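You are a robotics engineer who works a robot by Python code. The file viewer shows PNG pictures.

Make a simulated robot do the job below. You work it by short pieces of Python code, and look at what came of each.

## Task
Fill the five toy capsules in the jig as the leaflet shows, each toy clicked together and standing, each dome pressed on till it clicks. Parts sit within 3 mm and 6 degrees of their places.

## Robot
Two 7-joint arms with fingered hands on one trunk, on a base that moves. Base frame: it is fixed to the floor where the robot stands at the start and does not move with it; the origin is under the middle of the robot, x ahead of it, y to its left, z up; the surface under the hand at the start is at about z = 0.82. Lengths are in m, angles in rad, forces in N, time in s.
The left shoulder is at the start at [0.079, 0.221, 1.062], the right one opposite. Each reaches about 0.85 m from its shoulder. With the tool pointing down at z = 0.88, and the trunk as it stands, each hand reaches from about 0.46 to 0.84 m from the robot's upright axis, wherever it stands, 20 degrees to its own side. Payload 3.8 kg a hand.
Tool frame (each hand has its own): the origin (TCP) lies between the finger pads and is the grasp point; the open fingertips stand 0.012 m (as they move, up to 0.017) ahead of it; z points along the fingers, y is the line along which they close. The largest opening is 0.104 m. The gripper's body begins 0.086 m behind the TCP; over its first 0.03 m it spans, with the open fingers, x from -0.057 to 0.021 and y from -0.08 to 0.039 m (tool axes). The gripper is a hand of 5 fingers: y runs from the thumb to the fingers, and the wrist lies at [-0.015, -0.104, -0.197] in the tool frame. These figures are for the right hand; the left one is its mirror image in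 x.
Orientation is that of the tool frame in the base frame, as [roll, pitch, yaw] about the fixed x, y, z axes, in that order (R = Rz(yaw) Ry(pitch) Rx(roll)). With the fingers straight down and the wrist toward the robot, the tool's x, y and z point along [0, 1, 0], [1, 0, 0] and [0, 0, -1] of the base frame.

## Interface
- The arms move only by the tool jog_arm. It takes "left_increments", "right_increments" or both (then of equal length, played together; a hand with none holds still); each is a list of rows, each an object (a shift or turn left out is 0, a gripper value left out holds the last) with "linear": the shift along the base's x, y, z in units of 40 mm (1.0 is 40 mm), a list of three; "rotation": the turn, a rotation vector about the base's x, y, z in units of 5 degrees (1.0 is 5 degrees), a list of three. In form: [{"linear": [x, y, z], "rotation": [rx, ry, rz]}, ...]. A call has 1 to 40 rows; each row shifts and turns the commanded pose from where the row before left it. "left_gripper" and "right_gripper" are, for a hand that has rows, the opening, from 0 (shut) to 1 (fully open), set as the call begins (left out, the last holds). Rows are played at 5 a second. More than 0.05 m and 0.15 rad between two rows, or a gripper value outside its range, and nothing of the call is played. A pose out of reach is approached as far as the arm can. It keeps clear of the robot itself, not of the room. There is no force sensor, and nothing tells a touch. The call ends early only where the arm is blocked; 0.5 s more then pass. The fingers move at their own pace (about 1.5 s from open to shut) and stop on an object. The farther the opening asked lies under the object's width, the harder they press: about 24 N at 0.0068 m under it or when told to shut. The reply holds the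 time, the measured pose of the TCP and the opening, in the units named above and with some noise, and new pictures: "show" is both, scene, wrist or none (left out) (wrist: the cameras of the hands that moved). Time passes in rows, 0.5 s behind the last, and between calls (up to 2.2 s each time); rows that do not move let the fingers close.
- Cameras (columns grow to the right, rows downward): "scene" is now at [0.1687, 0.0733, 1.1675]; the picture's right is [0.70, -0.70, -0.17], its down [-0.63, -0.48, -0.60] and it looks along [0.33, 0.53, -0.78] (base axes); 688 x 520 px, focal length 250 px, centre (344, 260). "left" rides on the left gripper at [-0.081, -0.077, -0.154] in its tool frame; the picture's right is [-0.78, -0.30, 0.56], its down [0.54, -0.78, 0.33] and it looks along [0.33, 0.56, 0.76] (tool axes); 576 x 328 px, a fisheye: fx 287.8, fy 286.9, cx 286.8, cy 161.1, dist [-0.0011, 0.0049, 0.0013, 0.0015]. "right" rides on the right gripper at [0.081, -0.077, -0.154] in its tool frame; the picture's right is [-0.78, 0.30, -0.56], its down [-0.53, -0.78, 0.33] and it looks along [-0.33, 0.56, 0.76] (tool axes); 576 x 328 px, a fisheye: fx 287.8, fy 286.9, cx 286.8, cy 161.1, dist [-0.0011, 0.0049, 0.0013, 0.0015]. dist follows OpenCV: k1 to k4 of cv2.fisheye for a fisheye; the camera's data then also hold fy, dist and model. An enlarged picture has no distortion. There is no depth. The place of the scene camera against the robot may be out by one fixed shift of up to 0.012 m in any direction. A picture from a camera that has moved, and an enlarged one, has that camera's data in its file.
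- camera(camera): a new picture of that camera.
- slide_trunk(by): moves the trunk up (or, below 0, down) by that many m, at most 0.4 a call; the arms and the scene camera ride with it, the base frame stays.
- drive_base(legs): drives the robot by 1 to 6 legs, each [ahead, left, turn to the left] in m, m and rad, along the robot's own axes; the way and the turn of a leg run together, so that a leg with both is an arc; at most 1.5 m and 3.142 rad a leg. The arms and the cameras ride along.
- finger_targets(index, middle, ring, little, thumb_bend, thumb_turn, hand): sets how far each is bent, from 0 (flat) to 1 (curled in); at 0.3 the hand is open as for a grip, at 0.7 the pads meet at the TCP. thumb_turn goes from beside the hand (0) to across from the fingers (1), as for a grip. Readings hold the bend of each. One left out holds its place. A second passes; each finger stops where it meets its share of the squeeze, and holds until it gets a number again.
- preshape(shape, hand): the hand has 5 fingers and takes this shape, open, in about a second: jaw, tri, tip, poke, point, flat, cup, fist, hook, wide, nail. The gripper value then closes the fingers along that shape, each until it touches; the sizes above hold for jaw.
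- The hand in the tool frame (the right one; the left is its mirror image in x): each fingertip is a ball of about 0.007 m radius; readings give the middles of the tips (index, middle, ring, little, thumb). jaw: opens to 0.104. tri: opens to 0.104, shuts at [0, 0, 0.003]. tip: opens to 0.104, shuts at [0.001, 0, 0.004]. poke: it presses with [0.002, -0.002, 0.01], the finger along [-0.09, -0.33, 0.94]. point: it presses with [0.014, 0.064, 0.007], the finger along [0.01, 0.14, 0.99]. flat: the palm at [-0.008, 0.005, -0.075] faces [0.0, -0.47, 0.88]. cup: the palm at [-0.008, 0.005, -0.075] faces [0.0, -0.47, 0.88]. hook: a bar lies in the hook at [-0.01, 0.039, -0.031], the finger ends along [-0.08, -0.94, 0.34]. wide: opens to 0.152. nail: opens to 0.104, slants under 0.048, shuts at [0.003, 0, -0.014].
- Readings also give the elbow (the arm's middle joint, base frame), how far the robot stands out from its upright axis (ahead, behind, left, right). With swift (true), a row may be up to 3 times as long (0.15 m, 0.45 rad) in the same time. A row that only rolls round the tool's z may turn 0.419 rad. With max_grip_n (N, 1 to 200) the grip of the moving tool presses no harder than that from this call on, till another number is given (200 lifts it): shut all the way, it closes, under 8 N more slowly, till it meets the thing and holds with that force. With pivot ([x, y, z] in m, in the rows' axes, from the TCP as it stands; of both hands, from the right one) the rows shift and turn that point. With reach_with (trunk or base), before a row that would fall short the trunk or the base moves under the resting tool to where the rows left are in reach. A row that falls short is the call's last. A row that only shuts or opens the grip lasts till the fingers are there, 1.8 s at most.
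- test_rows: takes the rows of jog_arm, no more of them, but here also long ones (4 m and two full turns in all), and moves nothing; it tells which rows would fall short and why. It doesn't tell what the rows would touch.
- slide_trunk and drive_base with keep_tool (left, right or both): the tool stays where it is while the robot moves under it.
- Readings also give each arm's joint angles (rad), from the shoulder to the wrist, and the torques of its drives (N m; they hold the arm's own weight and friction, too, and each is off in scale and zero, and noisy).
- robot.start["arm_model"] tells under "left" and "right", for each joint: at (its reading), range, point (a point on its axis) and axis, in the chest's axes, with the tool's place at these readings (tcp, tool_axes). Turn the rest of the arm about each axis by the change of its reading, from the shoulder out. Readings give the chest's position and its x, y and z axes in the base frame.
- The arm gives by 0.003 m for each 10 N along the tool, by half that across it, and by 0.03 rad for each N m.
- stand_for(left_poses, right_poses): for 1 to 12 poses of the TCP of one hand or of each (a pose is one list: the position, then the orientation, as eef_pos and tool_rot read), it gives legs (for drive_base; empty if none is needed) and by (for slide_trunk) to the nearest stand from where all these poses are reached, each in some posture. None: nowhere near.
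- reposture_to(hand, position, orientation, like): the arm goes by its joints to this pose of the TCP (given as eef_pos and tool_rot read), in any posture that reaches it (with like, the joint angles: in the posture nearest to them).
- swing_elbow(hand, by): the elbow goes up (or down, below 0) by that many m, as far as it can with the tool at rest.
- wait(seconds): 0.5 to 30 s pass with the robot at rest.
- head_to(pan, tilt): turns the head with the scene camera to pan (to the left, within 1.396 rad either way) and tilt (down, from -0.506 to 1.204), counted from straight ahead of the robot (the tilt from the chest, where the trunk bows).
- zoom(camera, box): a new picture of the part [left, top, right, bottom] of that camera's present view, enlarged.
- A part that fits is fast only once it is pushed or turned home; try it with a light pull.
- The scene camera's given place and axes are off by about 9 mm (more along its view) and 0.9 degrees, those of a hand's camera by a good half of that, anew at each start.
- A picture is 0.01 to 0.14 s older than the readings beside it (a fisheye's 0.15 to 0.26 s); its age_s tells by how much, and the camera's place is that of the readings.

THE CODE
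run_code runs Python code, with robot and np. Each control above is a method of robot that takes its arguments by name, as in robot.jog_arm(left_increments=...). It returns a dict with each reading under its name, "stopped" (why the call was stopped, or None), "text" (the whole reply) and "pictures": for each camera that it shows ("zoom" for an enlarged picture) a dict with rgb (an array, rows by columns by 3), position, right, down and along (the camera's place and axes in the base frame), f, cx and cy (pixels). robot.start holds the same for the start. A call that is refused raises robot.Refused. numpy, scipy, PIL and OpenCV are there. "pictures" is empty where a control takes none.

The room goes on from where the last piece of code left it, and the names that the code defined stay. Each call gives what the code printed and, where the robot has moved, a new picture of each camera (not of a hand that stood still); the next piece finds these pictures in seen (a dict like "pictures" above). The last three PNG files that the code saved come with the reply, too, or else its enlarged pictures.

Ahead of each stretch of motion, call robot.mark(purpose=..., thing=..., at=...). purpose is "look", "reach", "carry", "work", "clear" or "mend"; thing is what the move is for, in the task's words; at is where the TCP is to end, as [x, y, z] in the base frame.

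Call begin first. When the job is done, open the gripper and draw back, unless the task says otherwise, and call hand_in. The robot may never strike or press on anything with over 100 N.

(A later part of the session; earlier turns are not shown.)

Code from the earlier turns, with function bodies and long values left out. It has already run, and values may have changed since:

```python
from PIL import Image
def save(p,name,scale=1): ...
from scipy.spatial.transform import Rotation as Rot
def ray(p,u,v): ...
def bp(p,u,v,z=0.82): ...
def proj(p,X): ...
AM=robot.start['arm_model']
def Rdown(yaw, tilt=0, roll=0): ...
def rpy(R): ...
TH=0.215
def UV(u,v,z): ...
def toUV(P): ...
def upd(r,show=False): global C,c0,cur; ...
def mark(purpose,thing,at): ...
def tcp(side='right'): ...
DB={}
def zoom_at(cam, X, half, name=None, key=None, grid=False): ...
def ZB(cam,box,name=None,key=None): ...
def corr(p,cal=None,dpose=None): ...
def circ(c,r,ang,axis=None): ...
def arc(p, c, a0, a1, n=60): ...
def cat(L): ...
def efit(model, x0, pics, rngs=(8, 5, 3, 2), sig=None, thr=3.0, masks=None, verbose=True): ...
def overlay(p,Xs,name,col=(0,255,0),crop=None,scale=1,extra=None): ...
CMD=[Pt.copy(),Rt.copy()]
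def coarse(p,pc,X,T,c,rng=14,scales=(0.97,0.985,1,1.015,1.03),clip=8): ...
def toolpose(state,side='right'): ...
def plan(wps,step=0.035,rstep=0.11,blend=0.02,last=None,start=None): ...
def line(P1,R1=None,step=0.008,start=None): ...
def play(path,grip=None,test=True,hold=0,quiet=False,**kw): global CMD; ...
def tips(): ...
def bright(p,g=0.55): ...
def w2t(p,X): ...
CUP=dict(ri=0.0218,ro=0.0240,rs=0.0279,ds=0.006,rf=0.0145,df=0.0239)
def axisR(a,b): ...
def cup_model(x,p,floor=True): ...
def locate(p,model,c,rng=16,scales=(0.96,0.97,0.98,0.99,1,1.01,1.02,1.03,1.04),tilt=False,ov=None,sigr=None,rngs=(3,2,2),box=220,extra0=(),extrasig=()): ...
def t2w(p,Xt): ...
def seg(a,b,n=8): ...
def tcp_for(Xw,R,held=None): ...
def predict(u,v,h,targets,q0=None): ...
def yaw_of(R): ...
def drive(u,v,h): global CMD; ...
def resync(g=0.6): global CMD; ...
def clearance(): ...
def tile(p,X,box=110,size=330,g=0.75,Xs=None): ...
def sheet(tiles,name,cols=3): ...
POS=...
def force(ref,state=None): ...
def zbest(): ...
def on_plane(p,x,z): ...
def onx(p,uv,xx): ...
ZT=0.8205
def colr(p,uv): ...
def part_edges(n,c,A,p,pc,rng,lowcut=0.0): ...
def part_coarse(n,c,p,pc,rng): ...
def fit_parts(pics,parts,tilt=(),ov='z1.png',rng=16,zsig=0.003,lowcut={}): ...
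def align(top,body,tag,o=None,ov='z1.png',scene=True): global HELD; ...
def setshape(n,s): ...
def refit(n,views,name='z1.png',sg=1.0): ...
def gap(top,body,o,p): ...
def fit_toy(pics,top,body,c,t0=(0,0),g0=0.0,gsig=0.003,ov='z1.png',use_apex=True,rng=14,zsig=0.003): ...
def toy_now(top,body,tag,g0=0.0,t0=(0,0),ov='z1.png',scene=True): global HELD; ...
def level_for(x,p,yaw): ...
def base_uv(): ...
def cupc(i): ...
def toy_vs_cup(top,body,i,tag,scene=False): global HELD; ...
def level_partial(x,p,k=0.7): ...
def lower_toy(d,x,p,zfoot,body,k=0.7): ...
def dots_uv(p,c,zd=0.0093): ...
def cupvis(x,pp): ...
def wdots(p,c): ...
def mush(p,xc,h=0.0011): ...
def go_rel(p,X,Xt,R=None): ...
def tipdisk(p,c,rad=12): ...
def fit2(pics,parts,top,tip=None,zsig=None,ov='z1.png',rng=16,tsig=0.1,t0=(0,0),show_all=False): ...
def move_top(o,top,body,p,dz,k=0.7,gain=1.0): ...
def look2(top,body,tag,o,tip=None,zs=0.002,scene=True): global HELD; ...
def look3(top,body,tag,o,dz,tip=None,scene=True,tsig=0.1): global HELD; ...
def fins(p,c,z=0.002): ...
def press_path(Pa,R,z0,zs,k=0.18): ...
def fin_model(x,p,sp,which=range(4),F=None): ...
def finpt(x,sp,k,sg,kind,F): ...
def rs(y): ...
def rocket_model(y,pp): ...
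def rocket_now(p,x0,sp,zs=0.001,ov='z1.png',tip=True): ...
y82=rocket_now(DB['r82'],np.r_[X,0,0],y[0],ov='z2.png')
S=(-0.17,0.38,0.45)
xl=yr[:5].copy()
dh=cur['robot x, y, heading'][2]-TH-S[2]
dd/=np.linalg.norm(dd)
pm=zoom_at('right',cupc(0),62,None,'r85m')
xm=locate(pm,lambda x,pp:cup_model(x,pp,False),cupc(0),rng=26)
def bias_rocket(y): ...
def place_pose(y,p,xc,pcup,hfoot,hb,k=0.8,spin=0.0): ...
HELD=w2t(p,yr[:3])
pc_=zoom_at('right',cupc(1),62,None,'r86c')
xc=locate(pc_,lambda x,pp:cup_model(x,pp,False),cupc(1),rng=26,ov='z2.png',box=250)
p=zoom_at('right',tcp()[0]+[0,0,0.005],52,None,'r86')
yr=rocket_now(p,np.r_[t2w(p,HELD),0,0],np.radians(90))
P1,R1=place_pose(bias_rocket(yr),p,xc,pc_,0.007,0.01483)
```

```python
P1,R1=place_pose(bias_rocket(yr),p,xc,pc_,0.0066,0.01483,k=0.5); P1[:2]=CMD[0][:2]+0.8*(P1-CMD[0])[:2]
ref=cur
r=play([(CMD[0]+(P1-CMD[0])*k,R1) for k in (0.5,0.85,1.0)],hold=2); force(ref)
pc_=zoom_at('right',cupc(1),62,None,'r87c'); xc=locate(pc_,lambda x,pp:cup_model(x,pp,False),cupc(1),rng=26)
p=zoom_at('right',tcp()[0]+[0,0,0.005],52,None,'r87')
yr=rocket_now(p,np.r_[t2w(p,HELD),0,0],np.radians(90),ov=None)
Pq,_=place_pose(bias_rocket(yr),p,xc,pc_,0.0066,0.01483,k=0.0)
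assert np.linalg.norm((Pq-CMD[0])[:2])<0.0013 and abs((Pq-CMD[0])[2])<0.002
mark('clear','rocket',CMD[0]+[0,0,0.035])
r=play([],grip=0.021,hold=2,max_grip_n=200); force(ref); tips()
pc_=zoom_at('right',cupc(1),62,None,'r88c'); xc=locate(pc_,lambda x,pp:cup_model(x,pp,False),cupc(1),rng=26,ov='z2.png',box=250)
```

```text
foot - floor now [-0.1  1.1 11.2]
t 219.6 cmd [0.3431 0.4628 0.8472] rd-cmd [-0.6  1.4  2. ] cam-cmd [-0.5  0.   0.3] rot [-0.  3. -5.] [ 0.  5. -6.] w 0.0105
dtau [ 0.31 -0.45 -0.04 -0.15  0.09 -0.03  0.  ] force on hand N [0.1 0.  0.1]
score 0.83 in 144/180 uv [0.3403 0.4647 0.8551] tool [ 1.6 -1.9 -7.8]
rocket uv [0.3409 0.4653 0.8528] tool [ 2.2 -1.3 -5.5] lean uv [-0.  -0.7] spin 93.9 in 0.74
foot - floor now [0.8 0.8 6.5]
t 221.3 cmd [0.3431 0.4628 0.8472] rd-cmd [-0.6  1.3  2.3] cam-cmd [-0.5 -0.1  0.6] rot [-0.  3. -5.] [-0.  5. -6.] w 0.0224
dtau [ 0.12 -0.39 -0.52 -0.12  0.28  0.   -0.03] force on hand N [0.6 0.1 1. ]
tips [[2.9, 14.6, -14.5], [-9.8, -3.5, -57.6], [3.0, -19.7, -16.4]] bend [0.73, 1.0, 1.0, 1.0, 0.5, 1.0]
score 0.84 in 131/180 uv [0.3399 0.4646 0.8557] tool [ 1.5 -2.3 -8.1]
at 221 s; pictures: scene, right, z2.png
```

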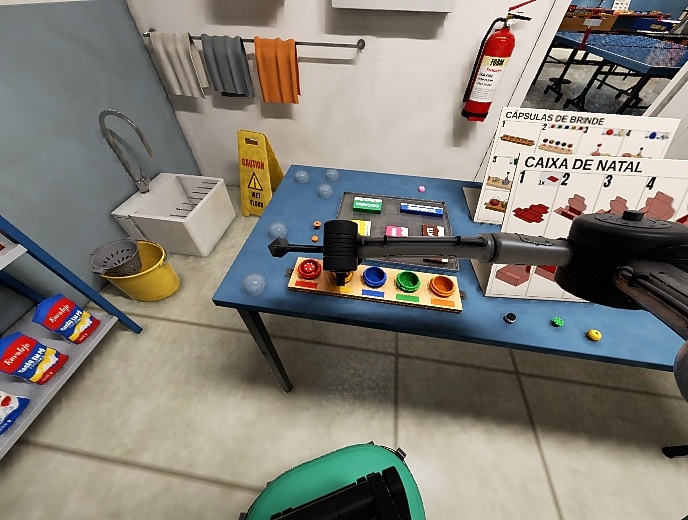

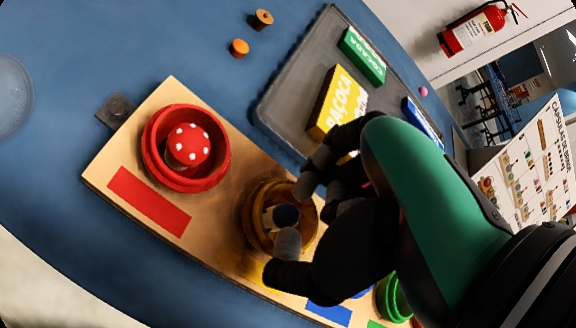

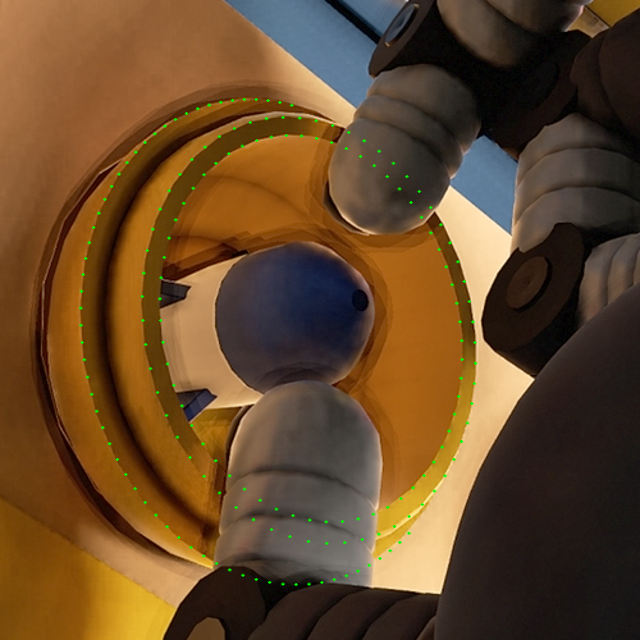

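```python
p=DB['r88c']; c=xc[:3]+[0,0,-CUP['df']+0.01483]
a=tipdisk(p,c+[0,0,0.0153],16); A_=bp(corr(p),*a,c[2]+0.0153); print('apex - cup mm',(toUV(A_-xc[:3])*1e3).round(2))
y=rocket_now(p,np.r_[A_[:2],c[2],0,0],np.radians(90),zs=0.0003); print((toUV(y[:3]-xc[:3])*1e3).round(2))
```

```text
apex - cup mm [1.15 0.28 6.54]
rocket uv [0.3408 0.4655 0.8469] tool [ 2.9 -1.6  0.6] lean uv [ 0.9 -2.4] spin 88.2 in 0.85
[ 0.93  0.89 -8.77]
at 221 s; pictures: z1.png
```

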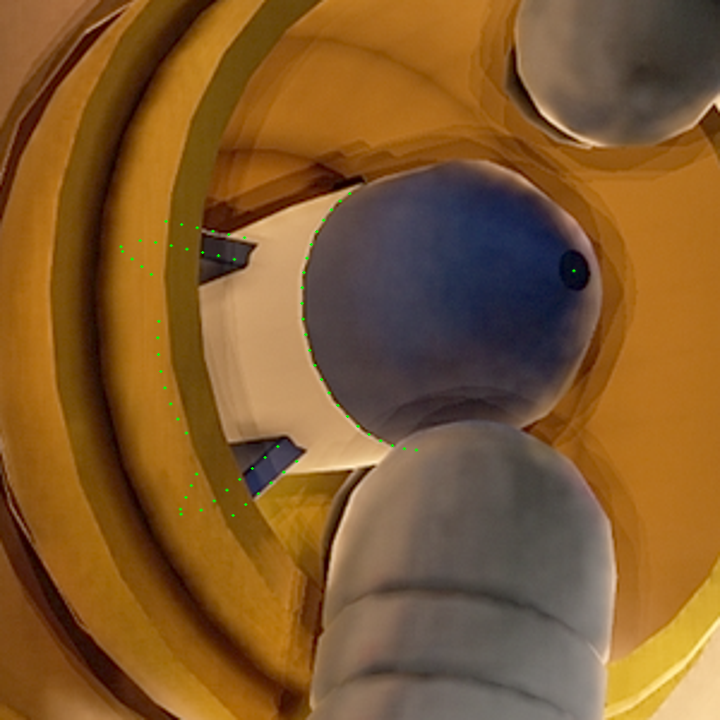

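```python
p=DB['r84']
for nm,uv,xx in (('mid DIP',(468,258),-0.002),('mid DIP edge',(428,295),-0.003),('idx DIP',(330,40),0.012),('thumb IP',(186,545),0.012),('thumb IP edge',(143,540),0.012)): print(nm,(np.array(onx(p,uv,xx))*1e3).round(1))
s=DB['s84']; sc=corr(s); Pq,Rq=toolpose(s['state'])
for nm,uv,xx in (('mid DIP',(423,223),-0.017),('mid low',(422,236),-0.012),('idx DIP',(463,237),-0.004),('little',(375,175),-0.047),('ring',(398,190),-0.033),('idx PIP',(505,165),0.0)):
    o_,d_=ray(sc,*uv); o_=Rq.T@(o_-UV(0.003,0.0043,-0.0035)-Pq); d_=Rq.T@d_; print('scene',nm,((o_+d_*(xx-o_[0])/d_[0])*1e3).round(1))
s=DB['s85_crown']; sc=corr(s)
for uv in ((10,117),(340,137),(680,158)): print('leaflet foot',toUV(bp(sc,*uv,ZT)))
for uv in ((10,377),(340,420),(680,466)): print('table edge',toUV(bp(sc,*uv,ZT)))
print('crown top',toUV(bp(sc,402,263,ZT+0.0095)),'pine top',toUV(bp(sc,628,335,ZT+0.016)),'black top',toUV(bp(sc,122,229,ZT+0.015)))
Image.fromarray(bright(s,0.7)['rgb']).crop((330,210,680,410)).resize((1225,700),Image.BICUBIC).save('z1.png')
for k in DB:
    if 'leaf' in k: print(k)
```

```text
mid DIP [ -2000.   -2179.1 -38733.4]
mid DIP edge [ -3000.   -4679.9 -32001.8]
idx DIP [ 12000.   24352.2 -20060.2]
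thumb IP [ 12000.  -38066.6 -25977.7]
thumb IP edge [ 12000.  -37147.  -17112.7]
scene mid DIP [-17.   22.9 -23.7]
scene mid low [-12.   30.8  -9.7]
scene idx DIP [-4.  72.5 13.7]
scene little [-47.  -51.3 -97. ]
scene ring [-33.  -18.8 -68.4]
scene idx PIP [  0.   95.3 -17.5]
leaflet foot [0.3468 0.1199 0.8205]
leaflet foot [ 0.3573 -0.0011  0.8205]
leaflet foot [ 0.3678 -0.124   0.8205]
table edge [0.2396 0.1455 0.8205]
table edge [0.2411 0.042  0.8205]
table edge [ 0.2421 -0.0609  0.8205]
crown top [0.2986 0.0062 0.83  ] pine top [ 0.2779 -0.0513  0.8365] black top [0.2934 0.1023 0.8355]
s22_leaf
s25_leaf
at 221 s; pictures: z1.png
```

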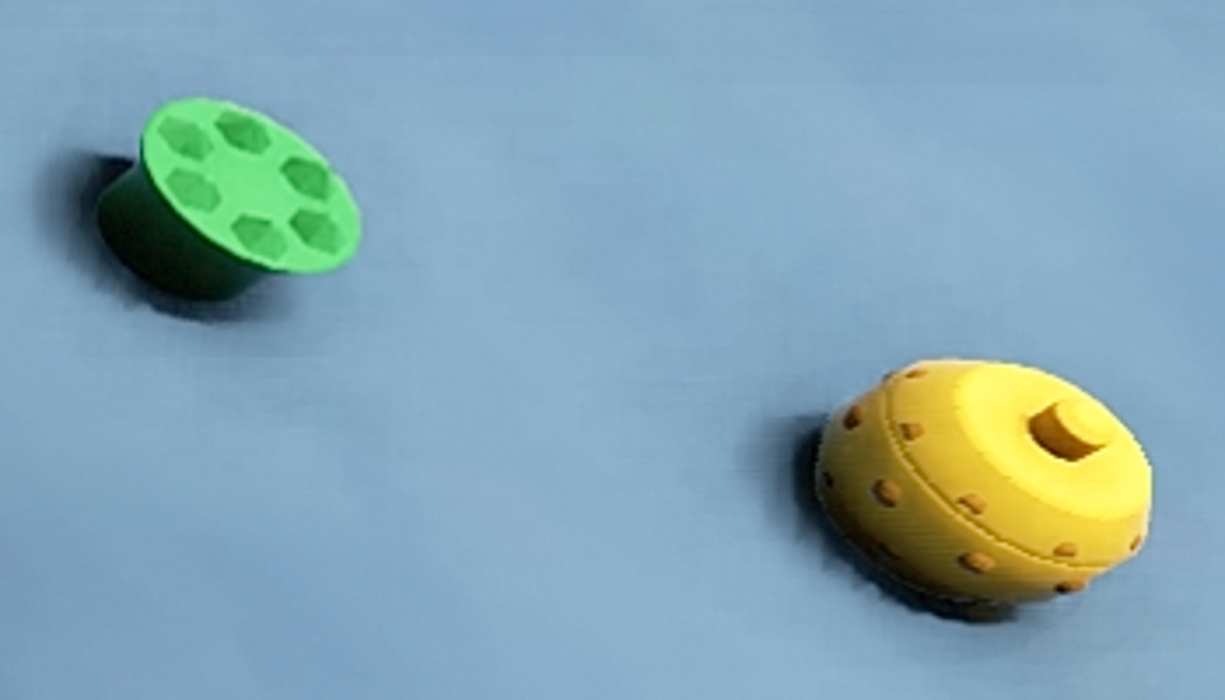

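```python
save(bright(DB['s22_leaf'],0.9),'z1.png',1.6); save(bright(DB['s25_leaf'],0.9),'z2.png',1.6)
q=ZB('right',[468,105,576,213],None,'r88_leaf'); save(q,'z3.png',1.6)
```

```text
at 221 s; pictures: z1.png, z2.png, z3.png
```

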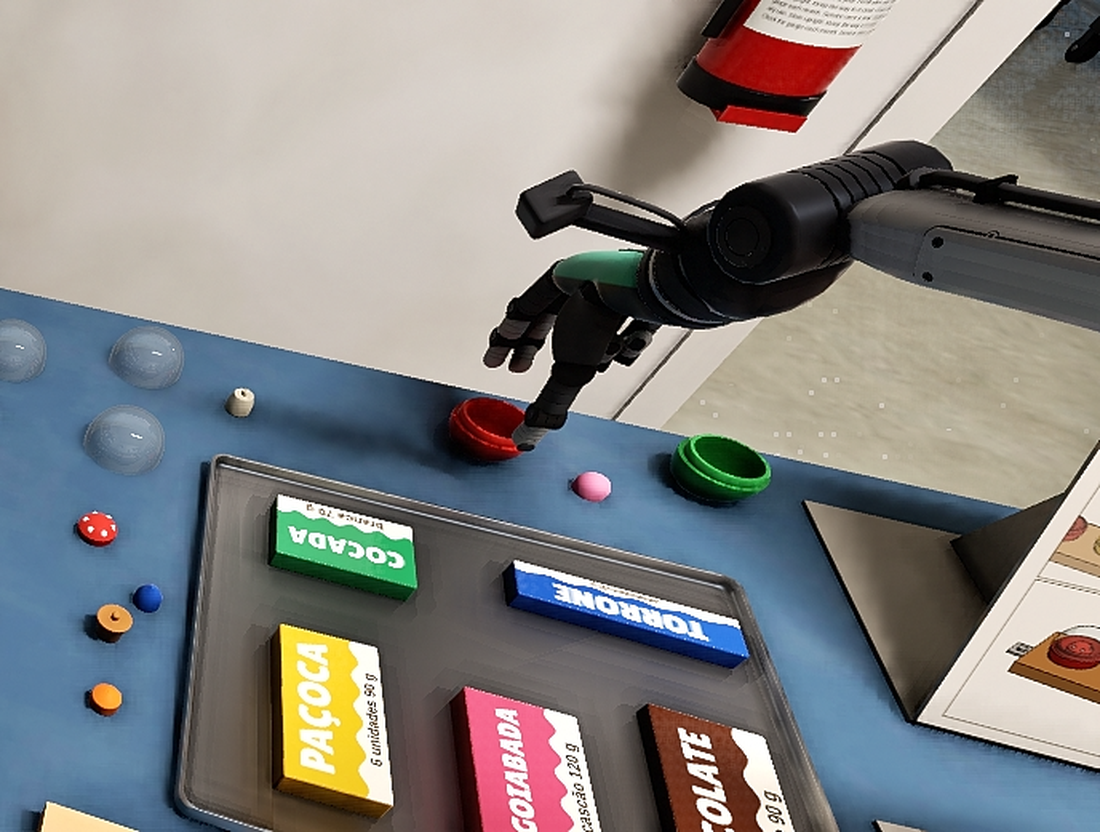

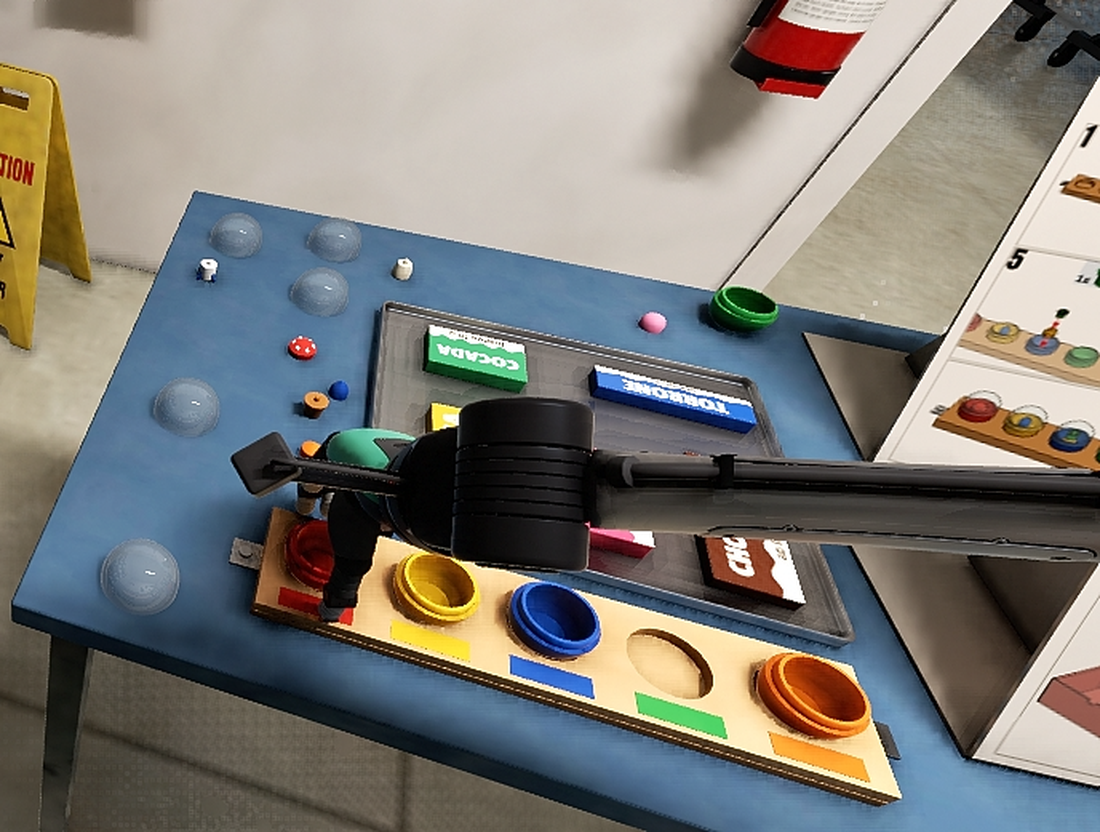

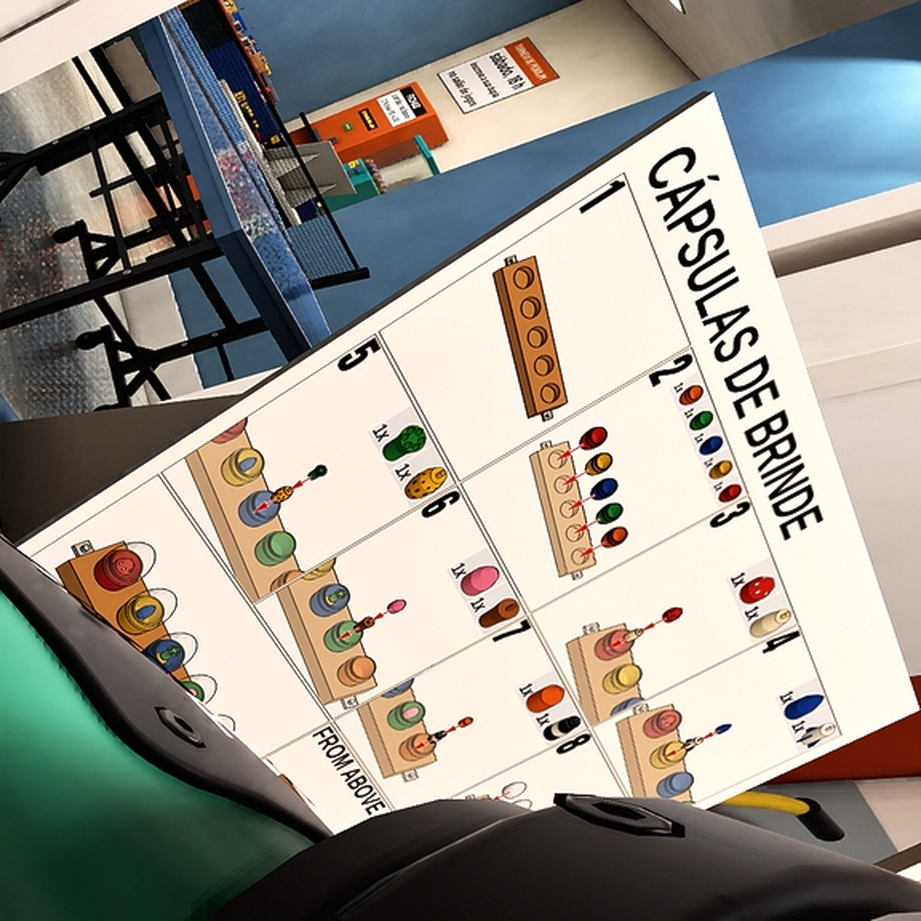

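```python
POS['crown']=UV(0.2986,0.003,ZT); POS['pine']=UV(0.278,-0.055,ZT); POS['black']=UV(0.2934,0.100,ZT)
Rc=Rdown(TH+0.3)
r=play([(CMD[0]+[0,0,z],CMD[1]) for z in (0.006,0.016)],quiet=True)
mark('reach','green crown',POS['crown']-[0,0,0.008])
P1=UV(0.292,0.008,0.858)
r=play(plan([(UV(0.335,0.43,0.880),CMD[1]),(UV(0.292,0.27,0.882),Rdown(TH+0.15)),(UV(0.290,0.06,0.872),Rc),(P1,Rc)],step=0.04),grip=0.032,hold=2); clearance()
resync(0.6)
p=zoom_at('right',POS['crown']+[0,0,0.005],52,None,'r89'); save(bright(p,0.7),'z1.png')
s=zoom_at('scene',(POS['crown']+POS['pine'])/2,43,None,'s89'); save(bright(s,0.8),'z2.png')
q=zoom_at('right',POS['black']+[0,0,0.007],40,None,'r89_black'); save(bright(q,0.7),'z3.png')
```

```text
t 225.5 cmd [0.292 0.008 0.858] rd-cmd [-2.1  0.6 -2.4] cam-cmd [-0.5 -0.4 -2.1] rot [  3.   1. -10.] [ 3. -1. -7.] w 0.032
elbow [-0.0058 -0.0672  1.313 ] wrist [ 0.1948 -0.0365  1.0536] axis-to-leaflet [np.float64(0.294), np.float64(0.504)]
at 226 s; pictures: scene, right, z1.png, z2.png, z3.png
```

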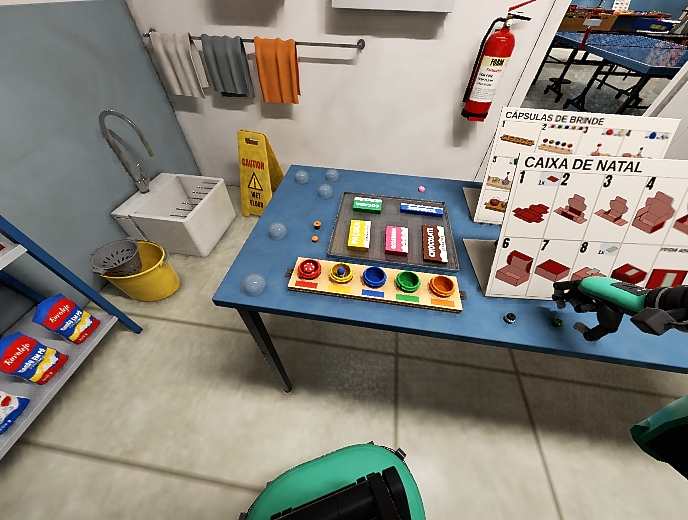

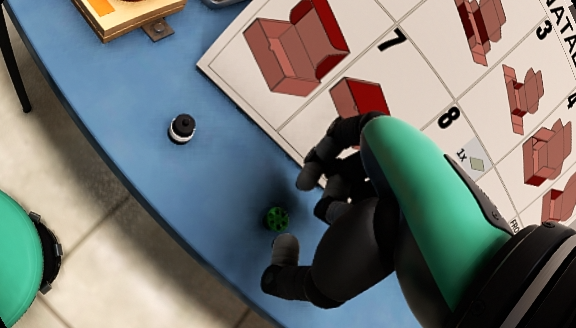

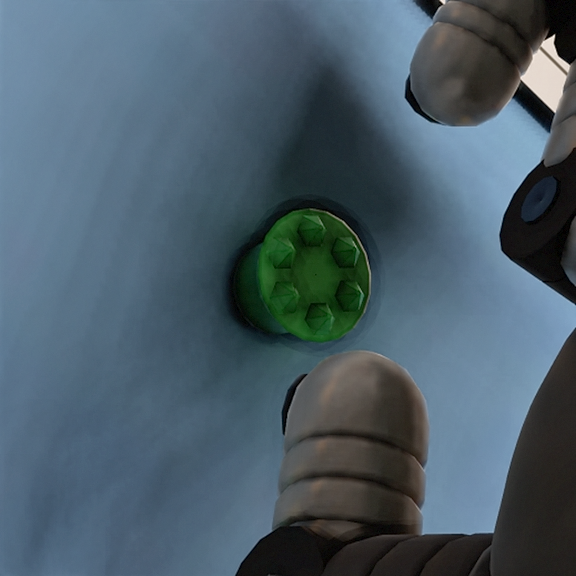

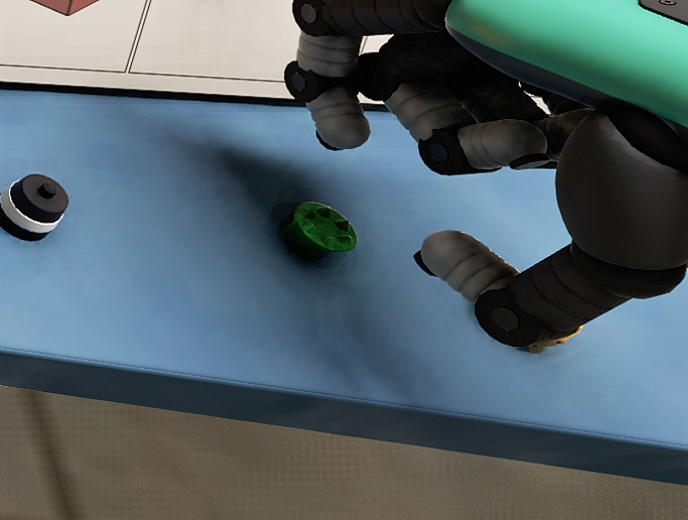

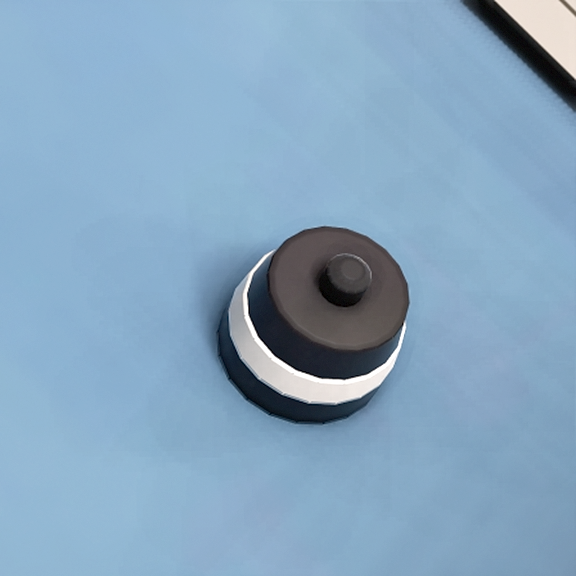

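```python
def crown_model(x,pp,F=None):
    rt,h,rb=F if F is not None else CRW; c=np.array(x[:3]); A=axisR(*x[3:5]) if len(x)>3 else np.eye(3); n=A[:,2]
    return cat([circ(c+n*h,rt,arc(pp,c,0,354,60),A),circ(c,rb,arc(pp,c,-65,65,24),A)])
CRW=(0.0103,0.0105,0.0075)
out=[]
for k in ('r89','s89','s85_crown','s3_right'):
    q=DB[k]; qc=corr(q); c=POS['crown'].copy()
    sc,cu,s_=coarse(q,qc,*crown_model(c,qc),c,40,(1,),clip=6); c=bp(qc,*cu,ZT); out.append(c)
qs=[DB[k] for k in ('r89','s89','s85_crown','s3_right')]
def mm(y,pp):
    j=int(np.argmin([np.linalg.norm(corr(q)['position']-pp['position'])+abs(q['cx']-pp['cx']) for q in qs])); return crown_model(np.r_[y[3+2*j:5+2*j],ZT],pp,y[:3])
y=efit(mm,np.r_[CRW,np.ravel([c[:2] for c in out])],qs,rngs=(6,4,3,2,2),thr=1.5); CRW=tuple(y[:3]); print(np.array(CRW)*1e3,[toUV(np.r_[y[3+2*j:5+2*j],0])[:2] for j in range(4)])
sheet([tile(q,np.r_[y[3+2*j:5+2*j],ZT+0.005],box=100 if j==0 else 55,size=420,g=0.6,Xs=mm(y,corr(q))[0]) for j,q in enumerate(qs)],'z1.png',2)
POS['crown']=np.r_[y[3:5],ZT]
```

```text
fit n 321 med 0.4 in1px 0.78
[9.3405 9.7148 9.1463] [array([0.2997, 0.0026]), array([0.298 , 0.0062]), array([0.2985, 0.0065]), array([0.2982, 0.0043])]
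at 226 s; pictures: z1.png
```

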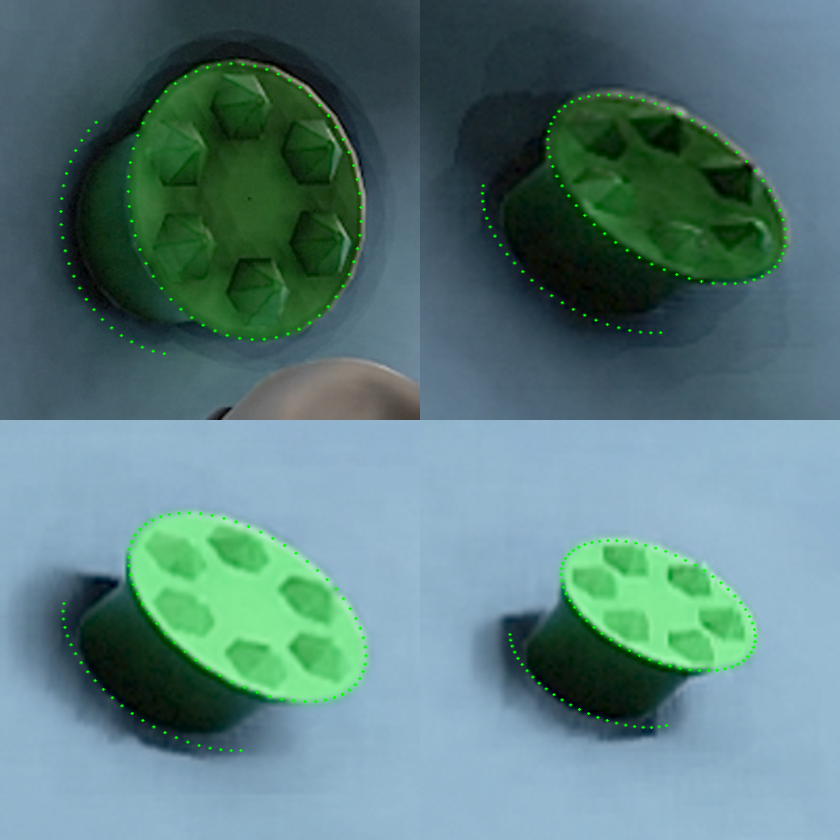

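```python
def sides(c,A,r0,z0,r1,z1,pp,n=5):
    cam=A.T@(np.array(pp['position'])-c); rho=np.hypot(*cam[:2]); a0=np.arctan2(cam[1],cam[0]); ph=np.arccos(np.clip((r0-(r0-r1)*(cam[2]-z0)/(z1-z0))/rho,-1,1)); L=[]
    for s_ in (1,-1):
        e=np.array([np.cos(a0+s_*ph),np.sin(a0+s_*ph),0]); L.append(seg(c+A@(e*r0+[0,0,z0]),c+A@(e*r1+[0,0,z1]),n))
    return cat(L)
def crown_model(x,pp,F=None):
    rt,h,rb=F if F is not None else CRW; c=np.array(x[:3]); A=axisR(*x[3:5]) if len(x)>3 else np.eye(3); n=A[:,2]
    return cat([circ(c+n*h,rt,arc(pp,c,0,354,60),A),circ(c,rb,arc(pp,c,-80,80,24),A),sides(c,A,rb,0.0005,rb,0.0045,pp)])
y0=y.copy(); y0[:3]=[0.00934,0.0100,0.0076]
y=efit(mm,y0,qs,rngs=(2,2,2),thr=1.0); CRW=tuple(y[:3]); print(np.array(CRW)*1e3,[toUV(np.r_[y[3+2*j:5+2*j],0])[:2] for j in range(4)])
POS['crown']=np.r_[y[3:5],ZT]
tl=[tile(q,np.r_[y[3+2*j:5+2*j],ZT+0.005],box=100 if j==0 else 55,size=420,g=0.5,Xs=mm(y,corr(q))[0]) for j,q in enumerate(qs[:3])]
def black_model(x,pp,F=None):
    rt,h,rb,r1,z1,r2,z2=F if F is not None else BLK; c=np.array(x[:3]); A=axisR(*x[3:5]) if len(x)>3 else np.eye(3); n=A[:,2]
    return cat([circ(c+n*h,rt,arc(pp,c,0,354,50),A),circ(c,rb,arc(pp,c,-85,85,24),A),circ(c+n*z1,r1,arc(pp,c,-90,90,24),A),circ(c+n*z2,r2,arc(pp,c,-95,95,24),A)])
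BLK=(0.0076,0.0155,0.0095,0.0092,0.0052,0.0086,0.0097)
qb=[DB[k] for k in ('r89_black','s85_black')]; out=[]
for q in qb:
    qc=corr(q); c=POS['black'].copy(); sc,cu,s_=coarse(q,qc,*black_model(c,qc),c,45,(1,),clip=10); out.append(bp(qc,*cu,ZT))
def mb(y,pp):
    j=0 if pp['cam']=='right' else 1; return black_model(np.r_[y[7+2*j:9+2*j],ZT],pp,y[:7])
yb=efit(mb,np.r_[BLK,np.ravel([c[:2] for c in out])],qb,rngs=(8,6,4,3,2,2),thr=3); BLK=tuple(yb[:7]); print(np.array(BLK)*1e3,[toUV(np.r_[yb[7+2*j:9+2*j],0])[:2] for j in range(2)])
tl+=[tile(q,np.r_[yb[7+2*j:9+2*j],ZT+0.008],box=130 if j==0 else 55,size=420,g=0.6,Xs=mb(yb,corr(q))[0]) for j,q in enumerate(qb)]
sheet(tl,'z1.png',3)
```

```text
fit n 343 med 0.41 in1px 0.71
[ 9.3318 10.1588  7.2788] [array([0.2994, 0.0028]), array([0.2976, 0.0067]), array([0.2982, 0.0069]), array([0.2979, 0.0048])]
fit n 244 med 0.24 in1px 0.96
[ 7.3967 16.7958  9.3411  9.2706  5.8048  8.3486 10.9919] [array([0.2934, 0.0992]), array([0.2921, 0.1038])]
at 226 s; pictures: z1.png
```

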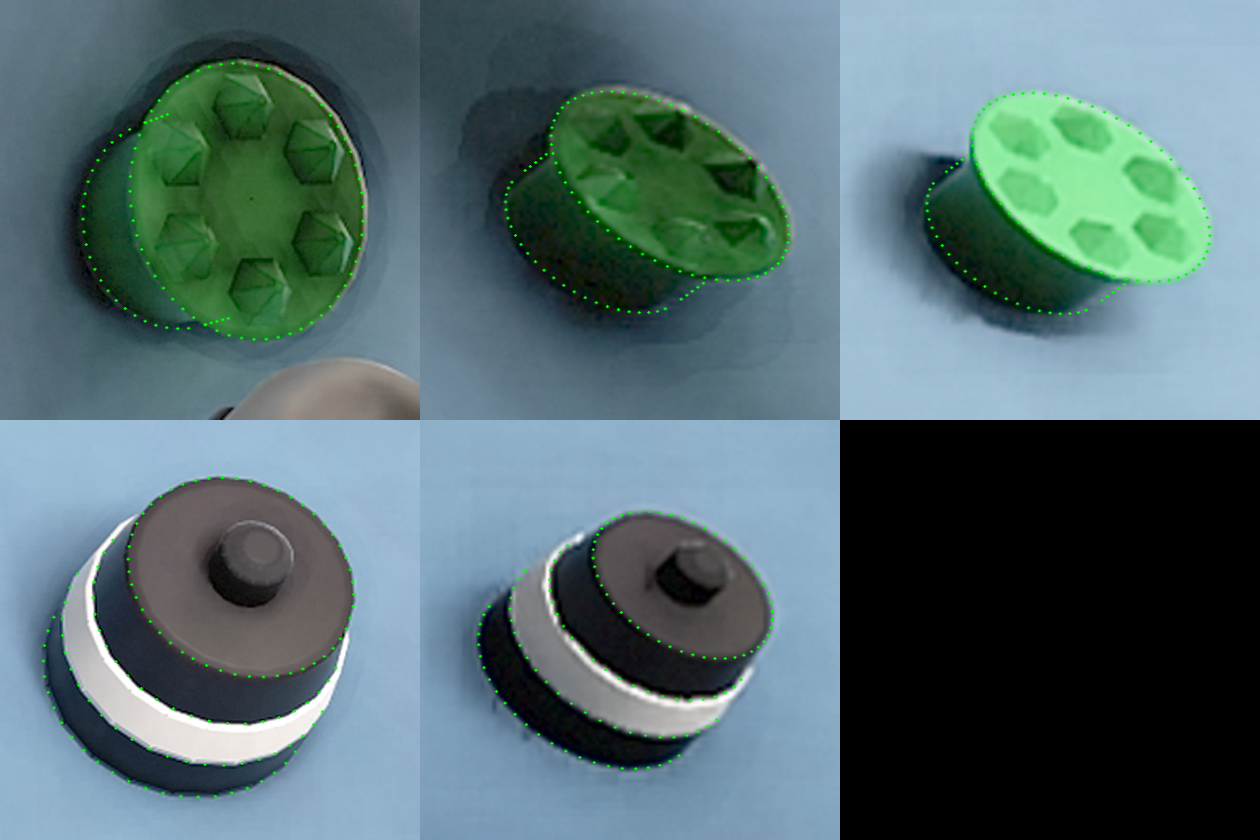

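```python
CRW=(0.00933,0.0106,0.0068); POS['black']=np.r_[yb[7:9],ZT]
def crown_now(p,c,t0=None,zs=0.001,ov='z1.png',rng=24):
    pc=corr(p); c=np.array(c[:3]); x=np.r_[c,0,0] if t0 is None else np.r_[c,t0]
    sc,cu,s_=coarse(p,pc,*crown_model(x,pc),c,rng,(1,),clip=5); x[:3]=bp(pc,*cu,c[2])
    x=efit(crown_model,x,[p],rngs=(4,3,2,2),sig=[1,1,zs/2,*([1e-6]*2 if t0 is None else [0.1]*2)],thr=1.0,verbose=False)
    print('crown uv',toUV(x[:3]),'tool',(w2t(p,x[:3])*1e3).round(1),'lean',np.degrees(toUV(axisR(*x[3:5])[:,2])[:2]).round(1))
    u,v=proj(pc,x[:3])[0]
    if ov: overlay(bright(p,0.55),crown_model(x,pc)[0],ov,crop=(u-110,v-150,u+170,v+130),scale=2.4)
    return x
p=DB['r89']; X=POS['crown']
P1=go_rel(p,X,[0.0025,-0.001,0.001])
r=play(plan([(np.r_[P1[:2],P1[2]+0.018],Rc),(P1,Rc)],step=0.016),hold=2)
p=zoom_at('right',X+[0,0,0.005],52,None,'r90'); s=zoom_at('scene',X,43,None,'s90')
x=crown_now(p,X); save(bright(s,0.7),'z2.png'); tips(); print(zbest())
```

```text
t 226.8 cmd [0.3009 0.0012 0.8223] rd-cmd [1.3 0.4 1.8] cam-cmd [1.4 0.  0.7] rot [ 3.  1. -8.] [ 3. -0. -7.] w 0.032
crown uv [0.2976 0.0039 0.8226] tool [ 3.9 -3.7  0.3] lean [-0.  0.]
tips [[1.8, 23.6, -13.9], [-9.3, -4.1, -48.0], [2.0, -23.6, -15.7]] bend [0.7, 0.93, 0.95, 0.96, 0.5, 1.0]
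0.8235464737938791
at 227 s; pictures: scene, right, z1.png, z2.png
```

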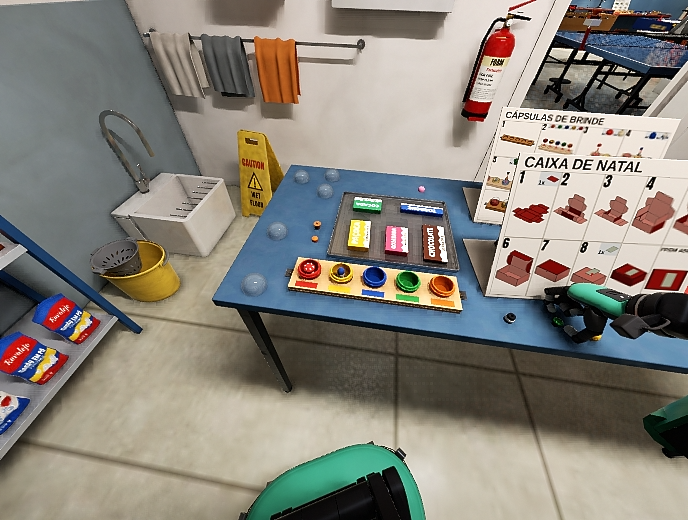

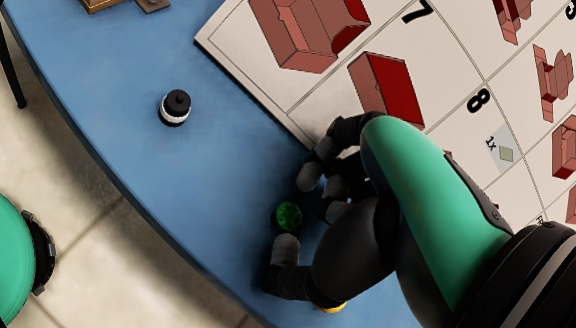

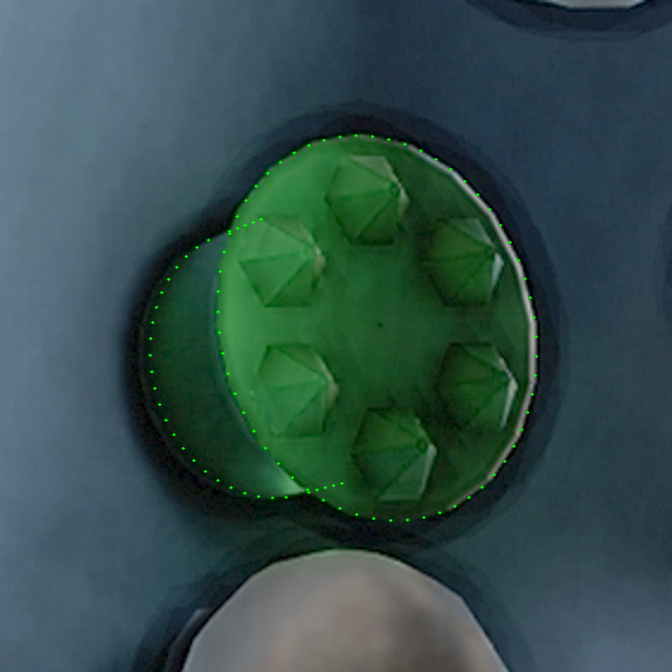

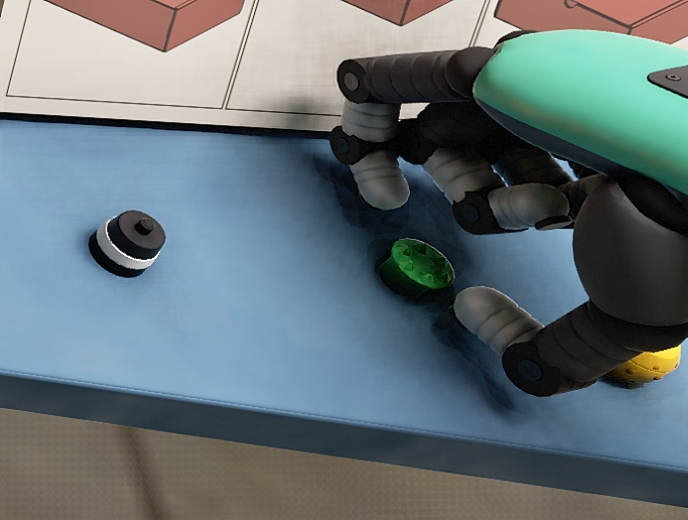

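```python
X=on_plane(p,x,ZT+0.0008)
P1=go_rel(p,X,[0.0025,-0.001,-0.0088]); print(toUV(P1))
ref=cur
r=play([(np.r_[P1[:2],P1[2]+0.005],Rc),(np.r_[P1[:2],P1[2]+0.0015],Rc),(P1,Rc)],hold=0); force(ref); tips()
r=play([],grip=0.0,hold=5,max_grip_n=5); tips()
p=zoom_at('right',X+[0,0,0.005],52,None,'r91'); s=zoom_at('scene',X,43,None,'s91')
x=crown_now(p,X+[0,0,0.001],t0=(0,0),zs=0.003); save(bright(s,0.7),'z2.png'); save(bright(p,0.6),'z3.png')
```

```text
[0.2987 0.0013 0.8118]
t 227.7 cmd [0.2987 0.0013 0.8118] rd-cmd [-0.4  1.   1.9] cam-cmd [1.4 0.1 1.7] rot [  4.  -1. -11.] [ 4. -0. -8.] w 0.032
dtau [ 0.45 -1.95  0.15  0.01 -0.05 -0.06 -0.04] force on hand N [-3.5 -0.8  5.5]
tips [[1.8, 23.6, -13.9], [-9.3, -4.1, -48.0], [2.0, -23.6, -15.7]] bend [0.7, 0.93, 0.95, 0.96, 0.5, 1.0]
t 229.9 cmd [0.2987 0.0013 0.8118] rd-cmd [-0.4  1.   2. ] cam-cmd [1.4 0.1 1.8] rot [  4.  -1. -11.] [ 4. -0. -9.] w 0.0103
tips [[2.8, 12.2, -13.4], [-8.6, -3.3, -56.1], [3.9, -15.5, -14.9]] bend [0.74, 0.99, 1.0, 1.0, 0.5, 1.0]
crown uv [0.2965 0.0042 0.8239] tool [  3.8  -2.6 -10.3] lean [ 2.6 -0.2]
at 230 s; pictures: scene, right, z1.png, z2.png, z3.png
```

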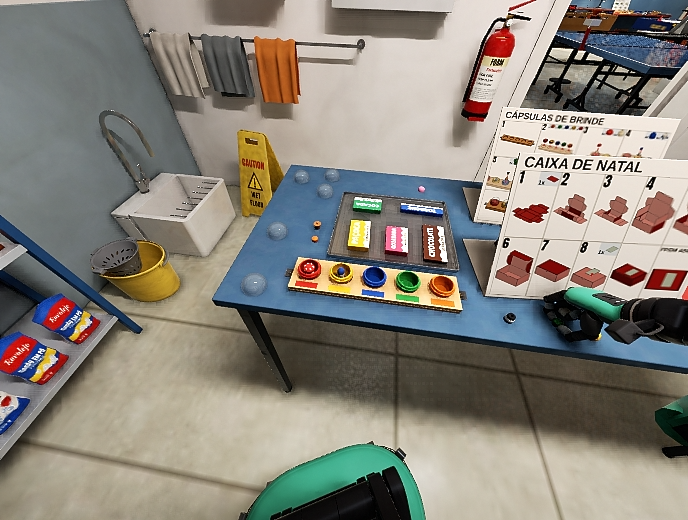

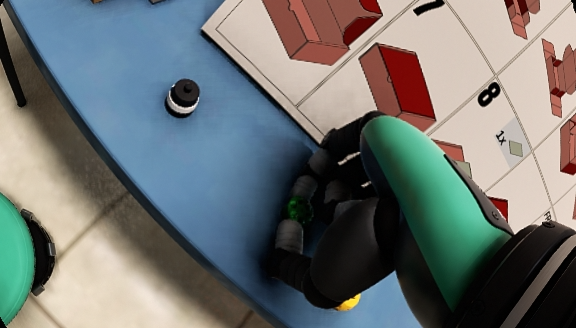

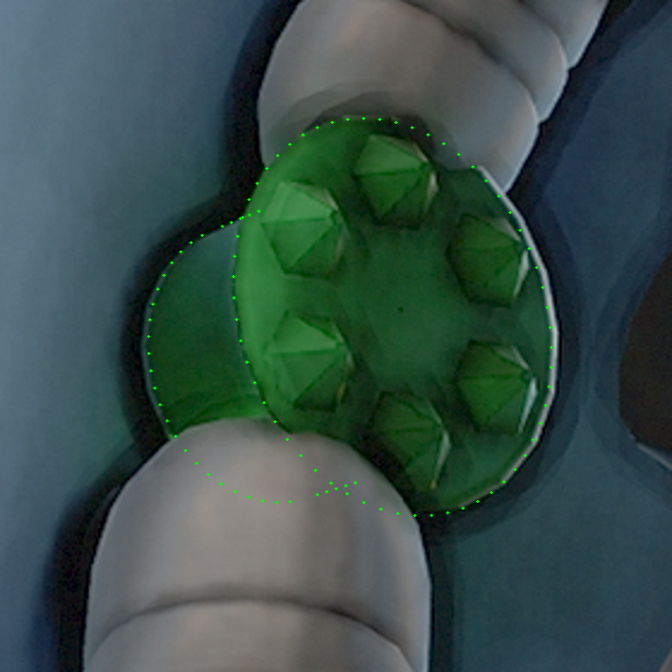

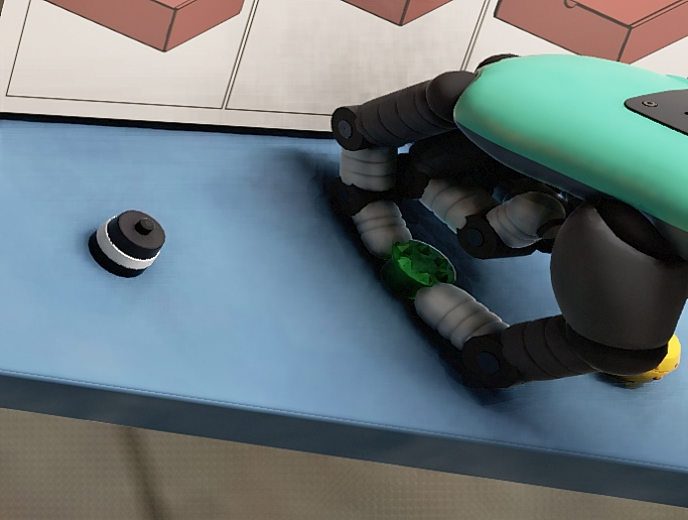

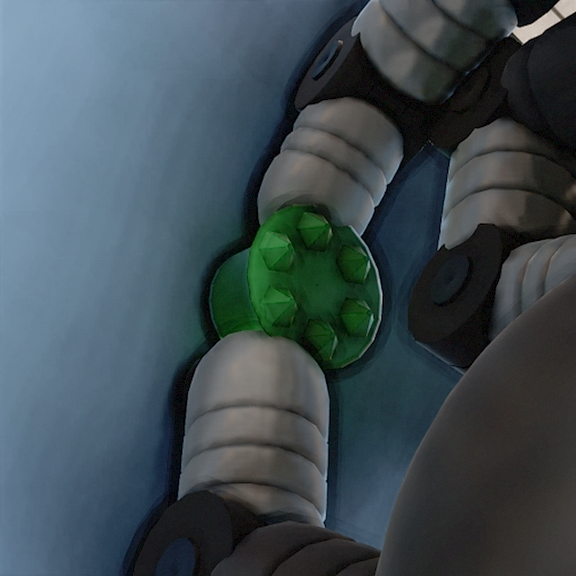

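```python
HELD=w2t(p,x[:3])*0.5+0.5*w2t(p,on_plane(p,x,ZT+0.002))
Xp=POS['pine']
mark('carry','green crown',Xp+[0,0,0.008])
Rp=Rdown(TH+0.55)
P1=tcp_for(Xp+[0,0,0.034],Rp)
path=line(CMD[0]+[0,0,0.016],step=0.008)
path+=plan([(np.r_[CMD[0][:2]*0.75+P1[:2]*0.25,P1[2]+0.001],Rc),(P1,Rp)],step=0.02,start=path[-1])
r=play(path,hold=2); tips()
p=zoom_at('right',tcp()[0]+[0,0,0.003],52,None,'r92'); s=zoom_at('scene',Xp+[0,0,0.02],43,None,'s92')
x=crown_now(p,t2w(p,HELD),t0=(0,0),zs=0.003); save(bright(s,0.7),'z2.png'); save(bright(p,0.7),'z3.png')
```

```text
t 232.0 cmd [ 0.2817 -0.0567  0.8449] rd-cmd [-0.1  1.2  2.9] cam-cmd [0.1 1.2 0.9] rot [-2.  3. -6.] [-1.  5. -7.] w 0.0107
tips [[3.1, 12.0, -13.7], [-10.0, -2.5, -56.4], [3.2, -14.3, -14.4]] bend [0.74, 1.0, 1.0, 1.0, 0.5, 1.0]
crown uv [ 0.2775 -0.0536  0.8566] tool [  3.9  -2.8 -10.8] lean [3.1 0.8]
at 232 s; pictures: scene, right, z1.png, z2.png, z3.png
```

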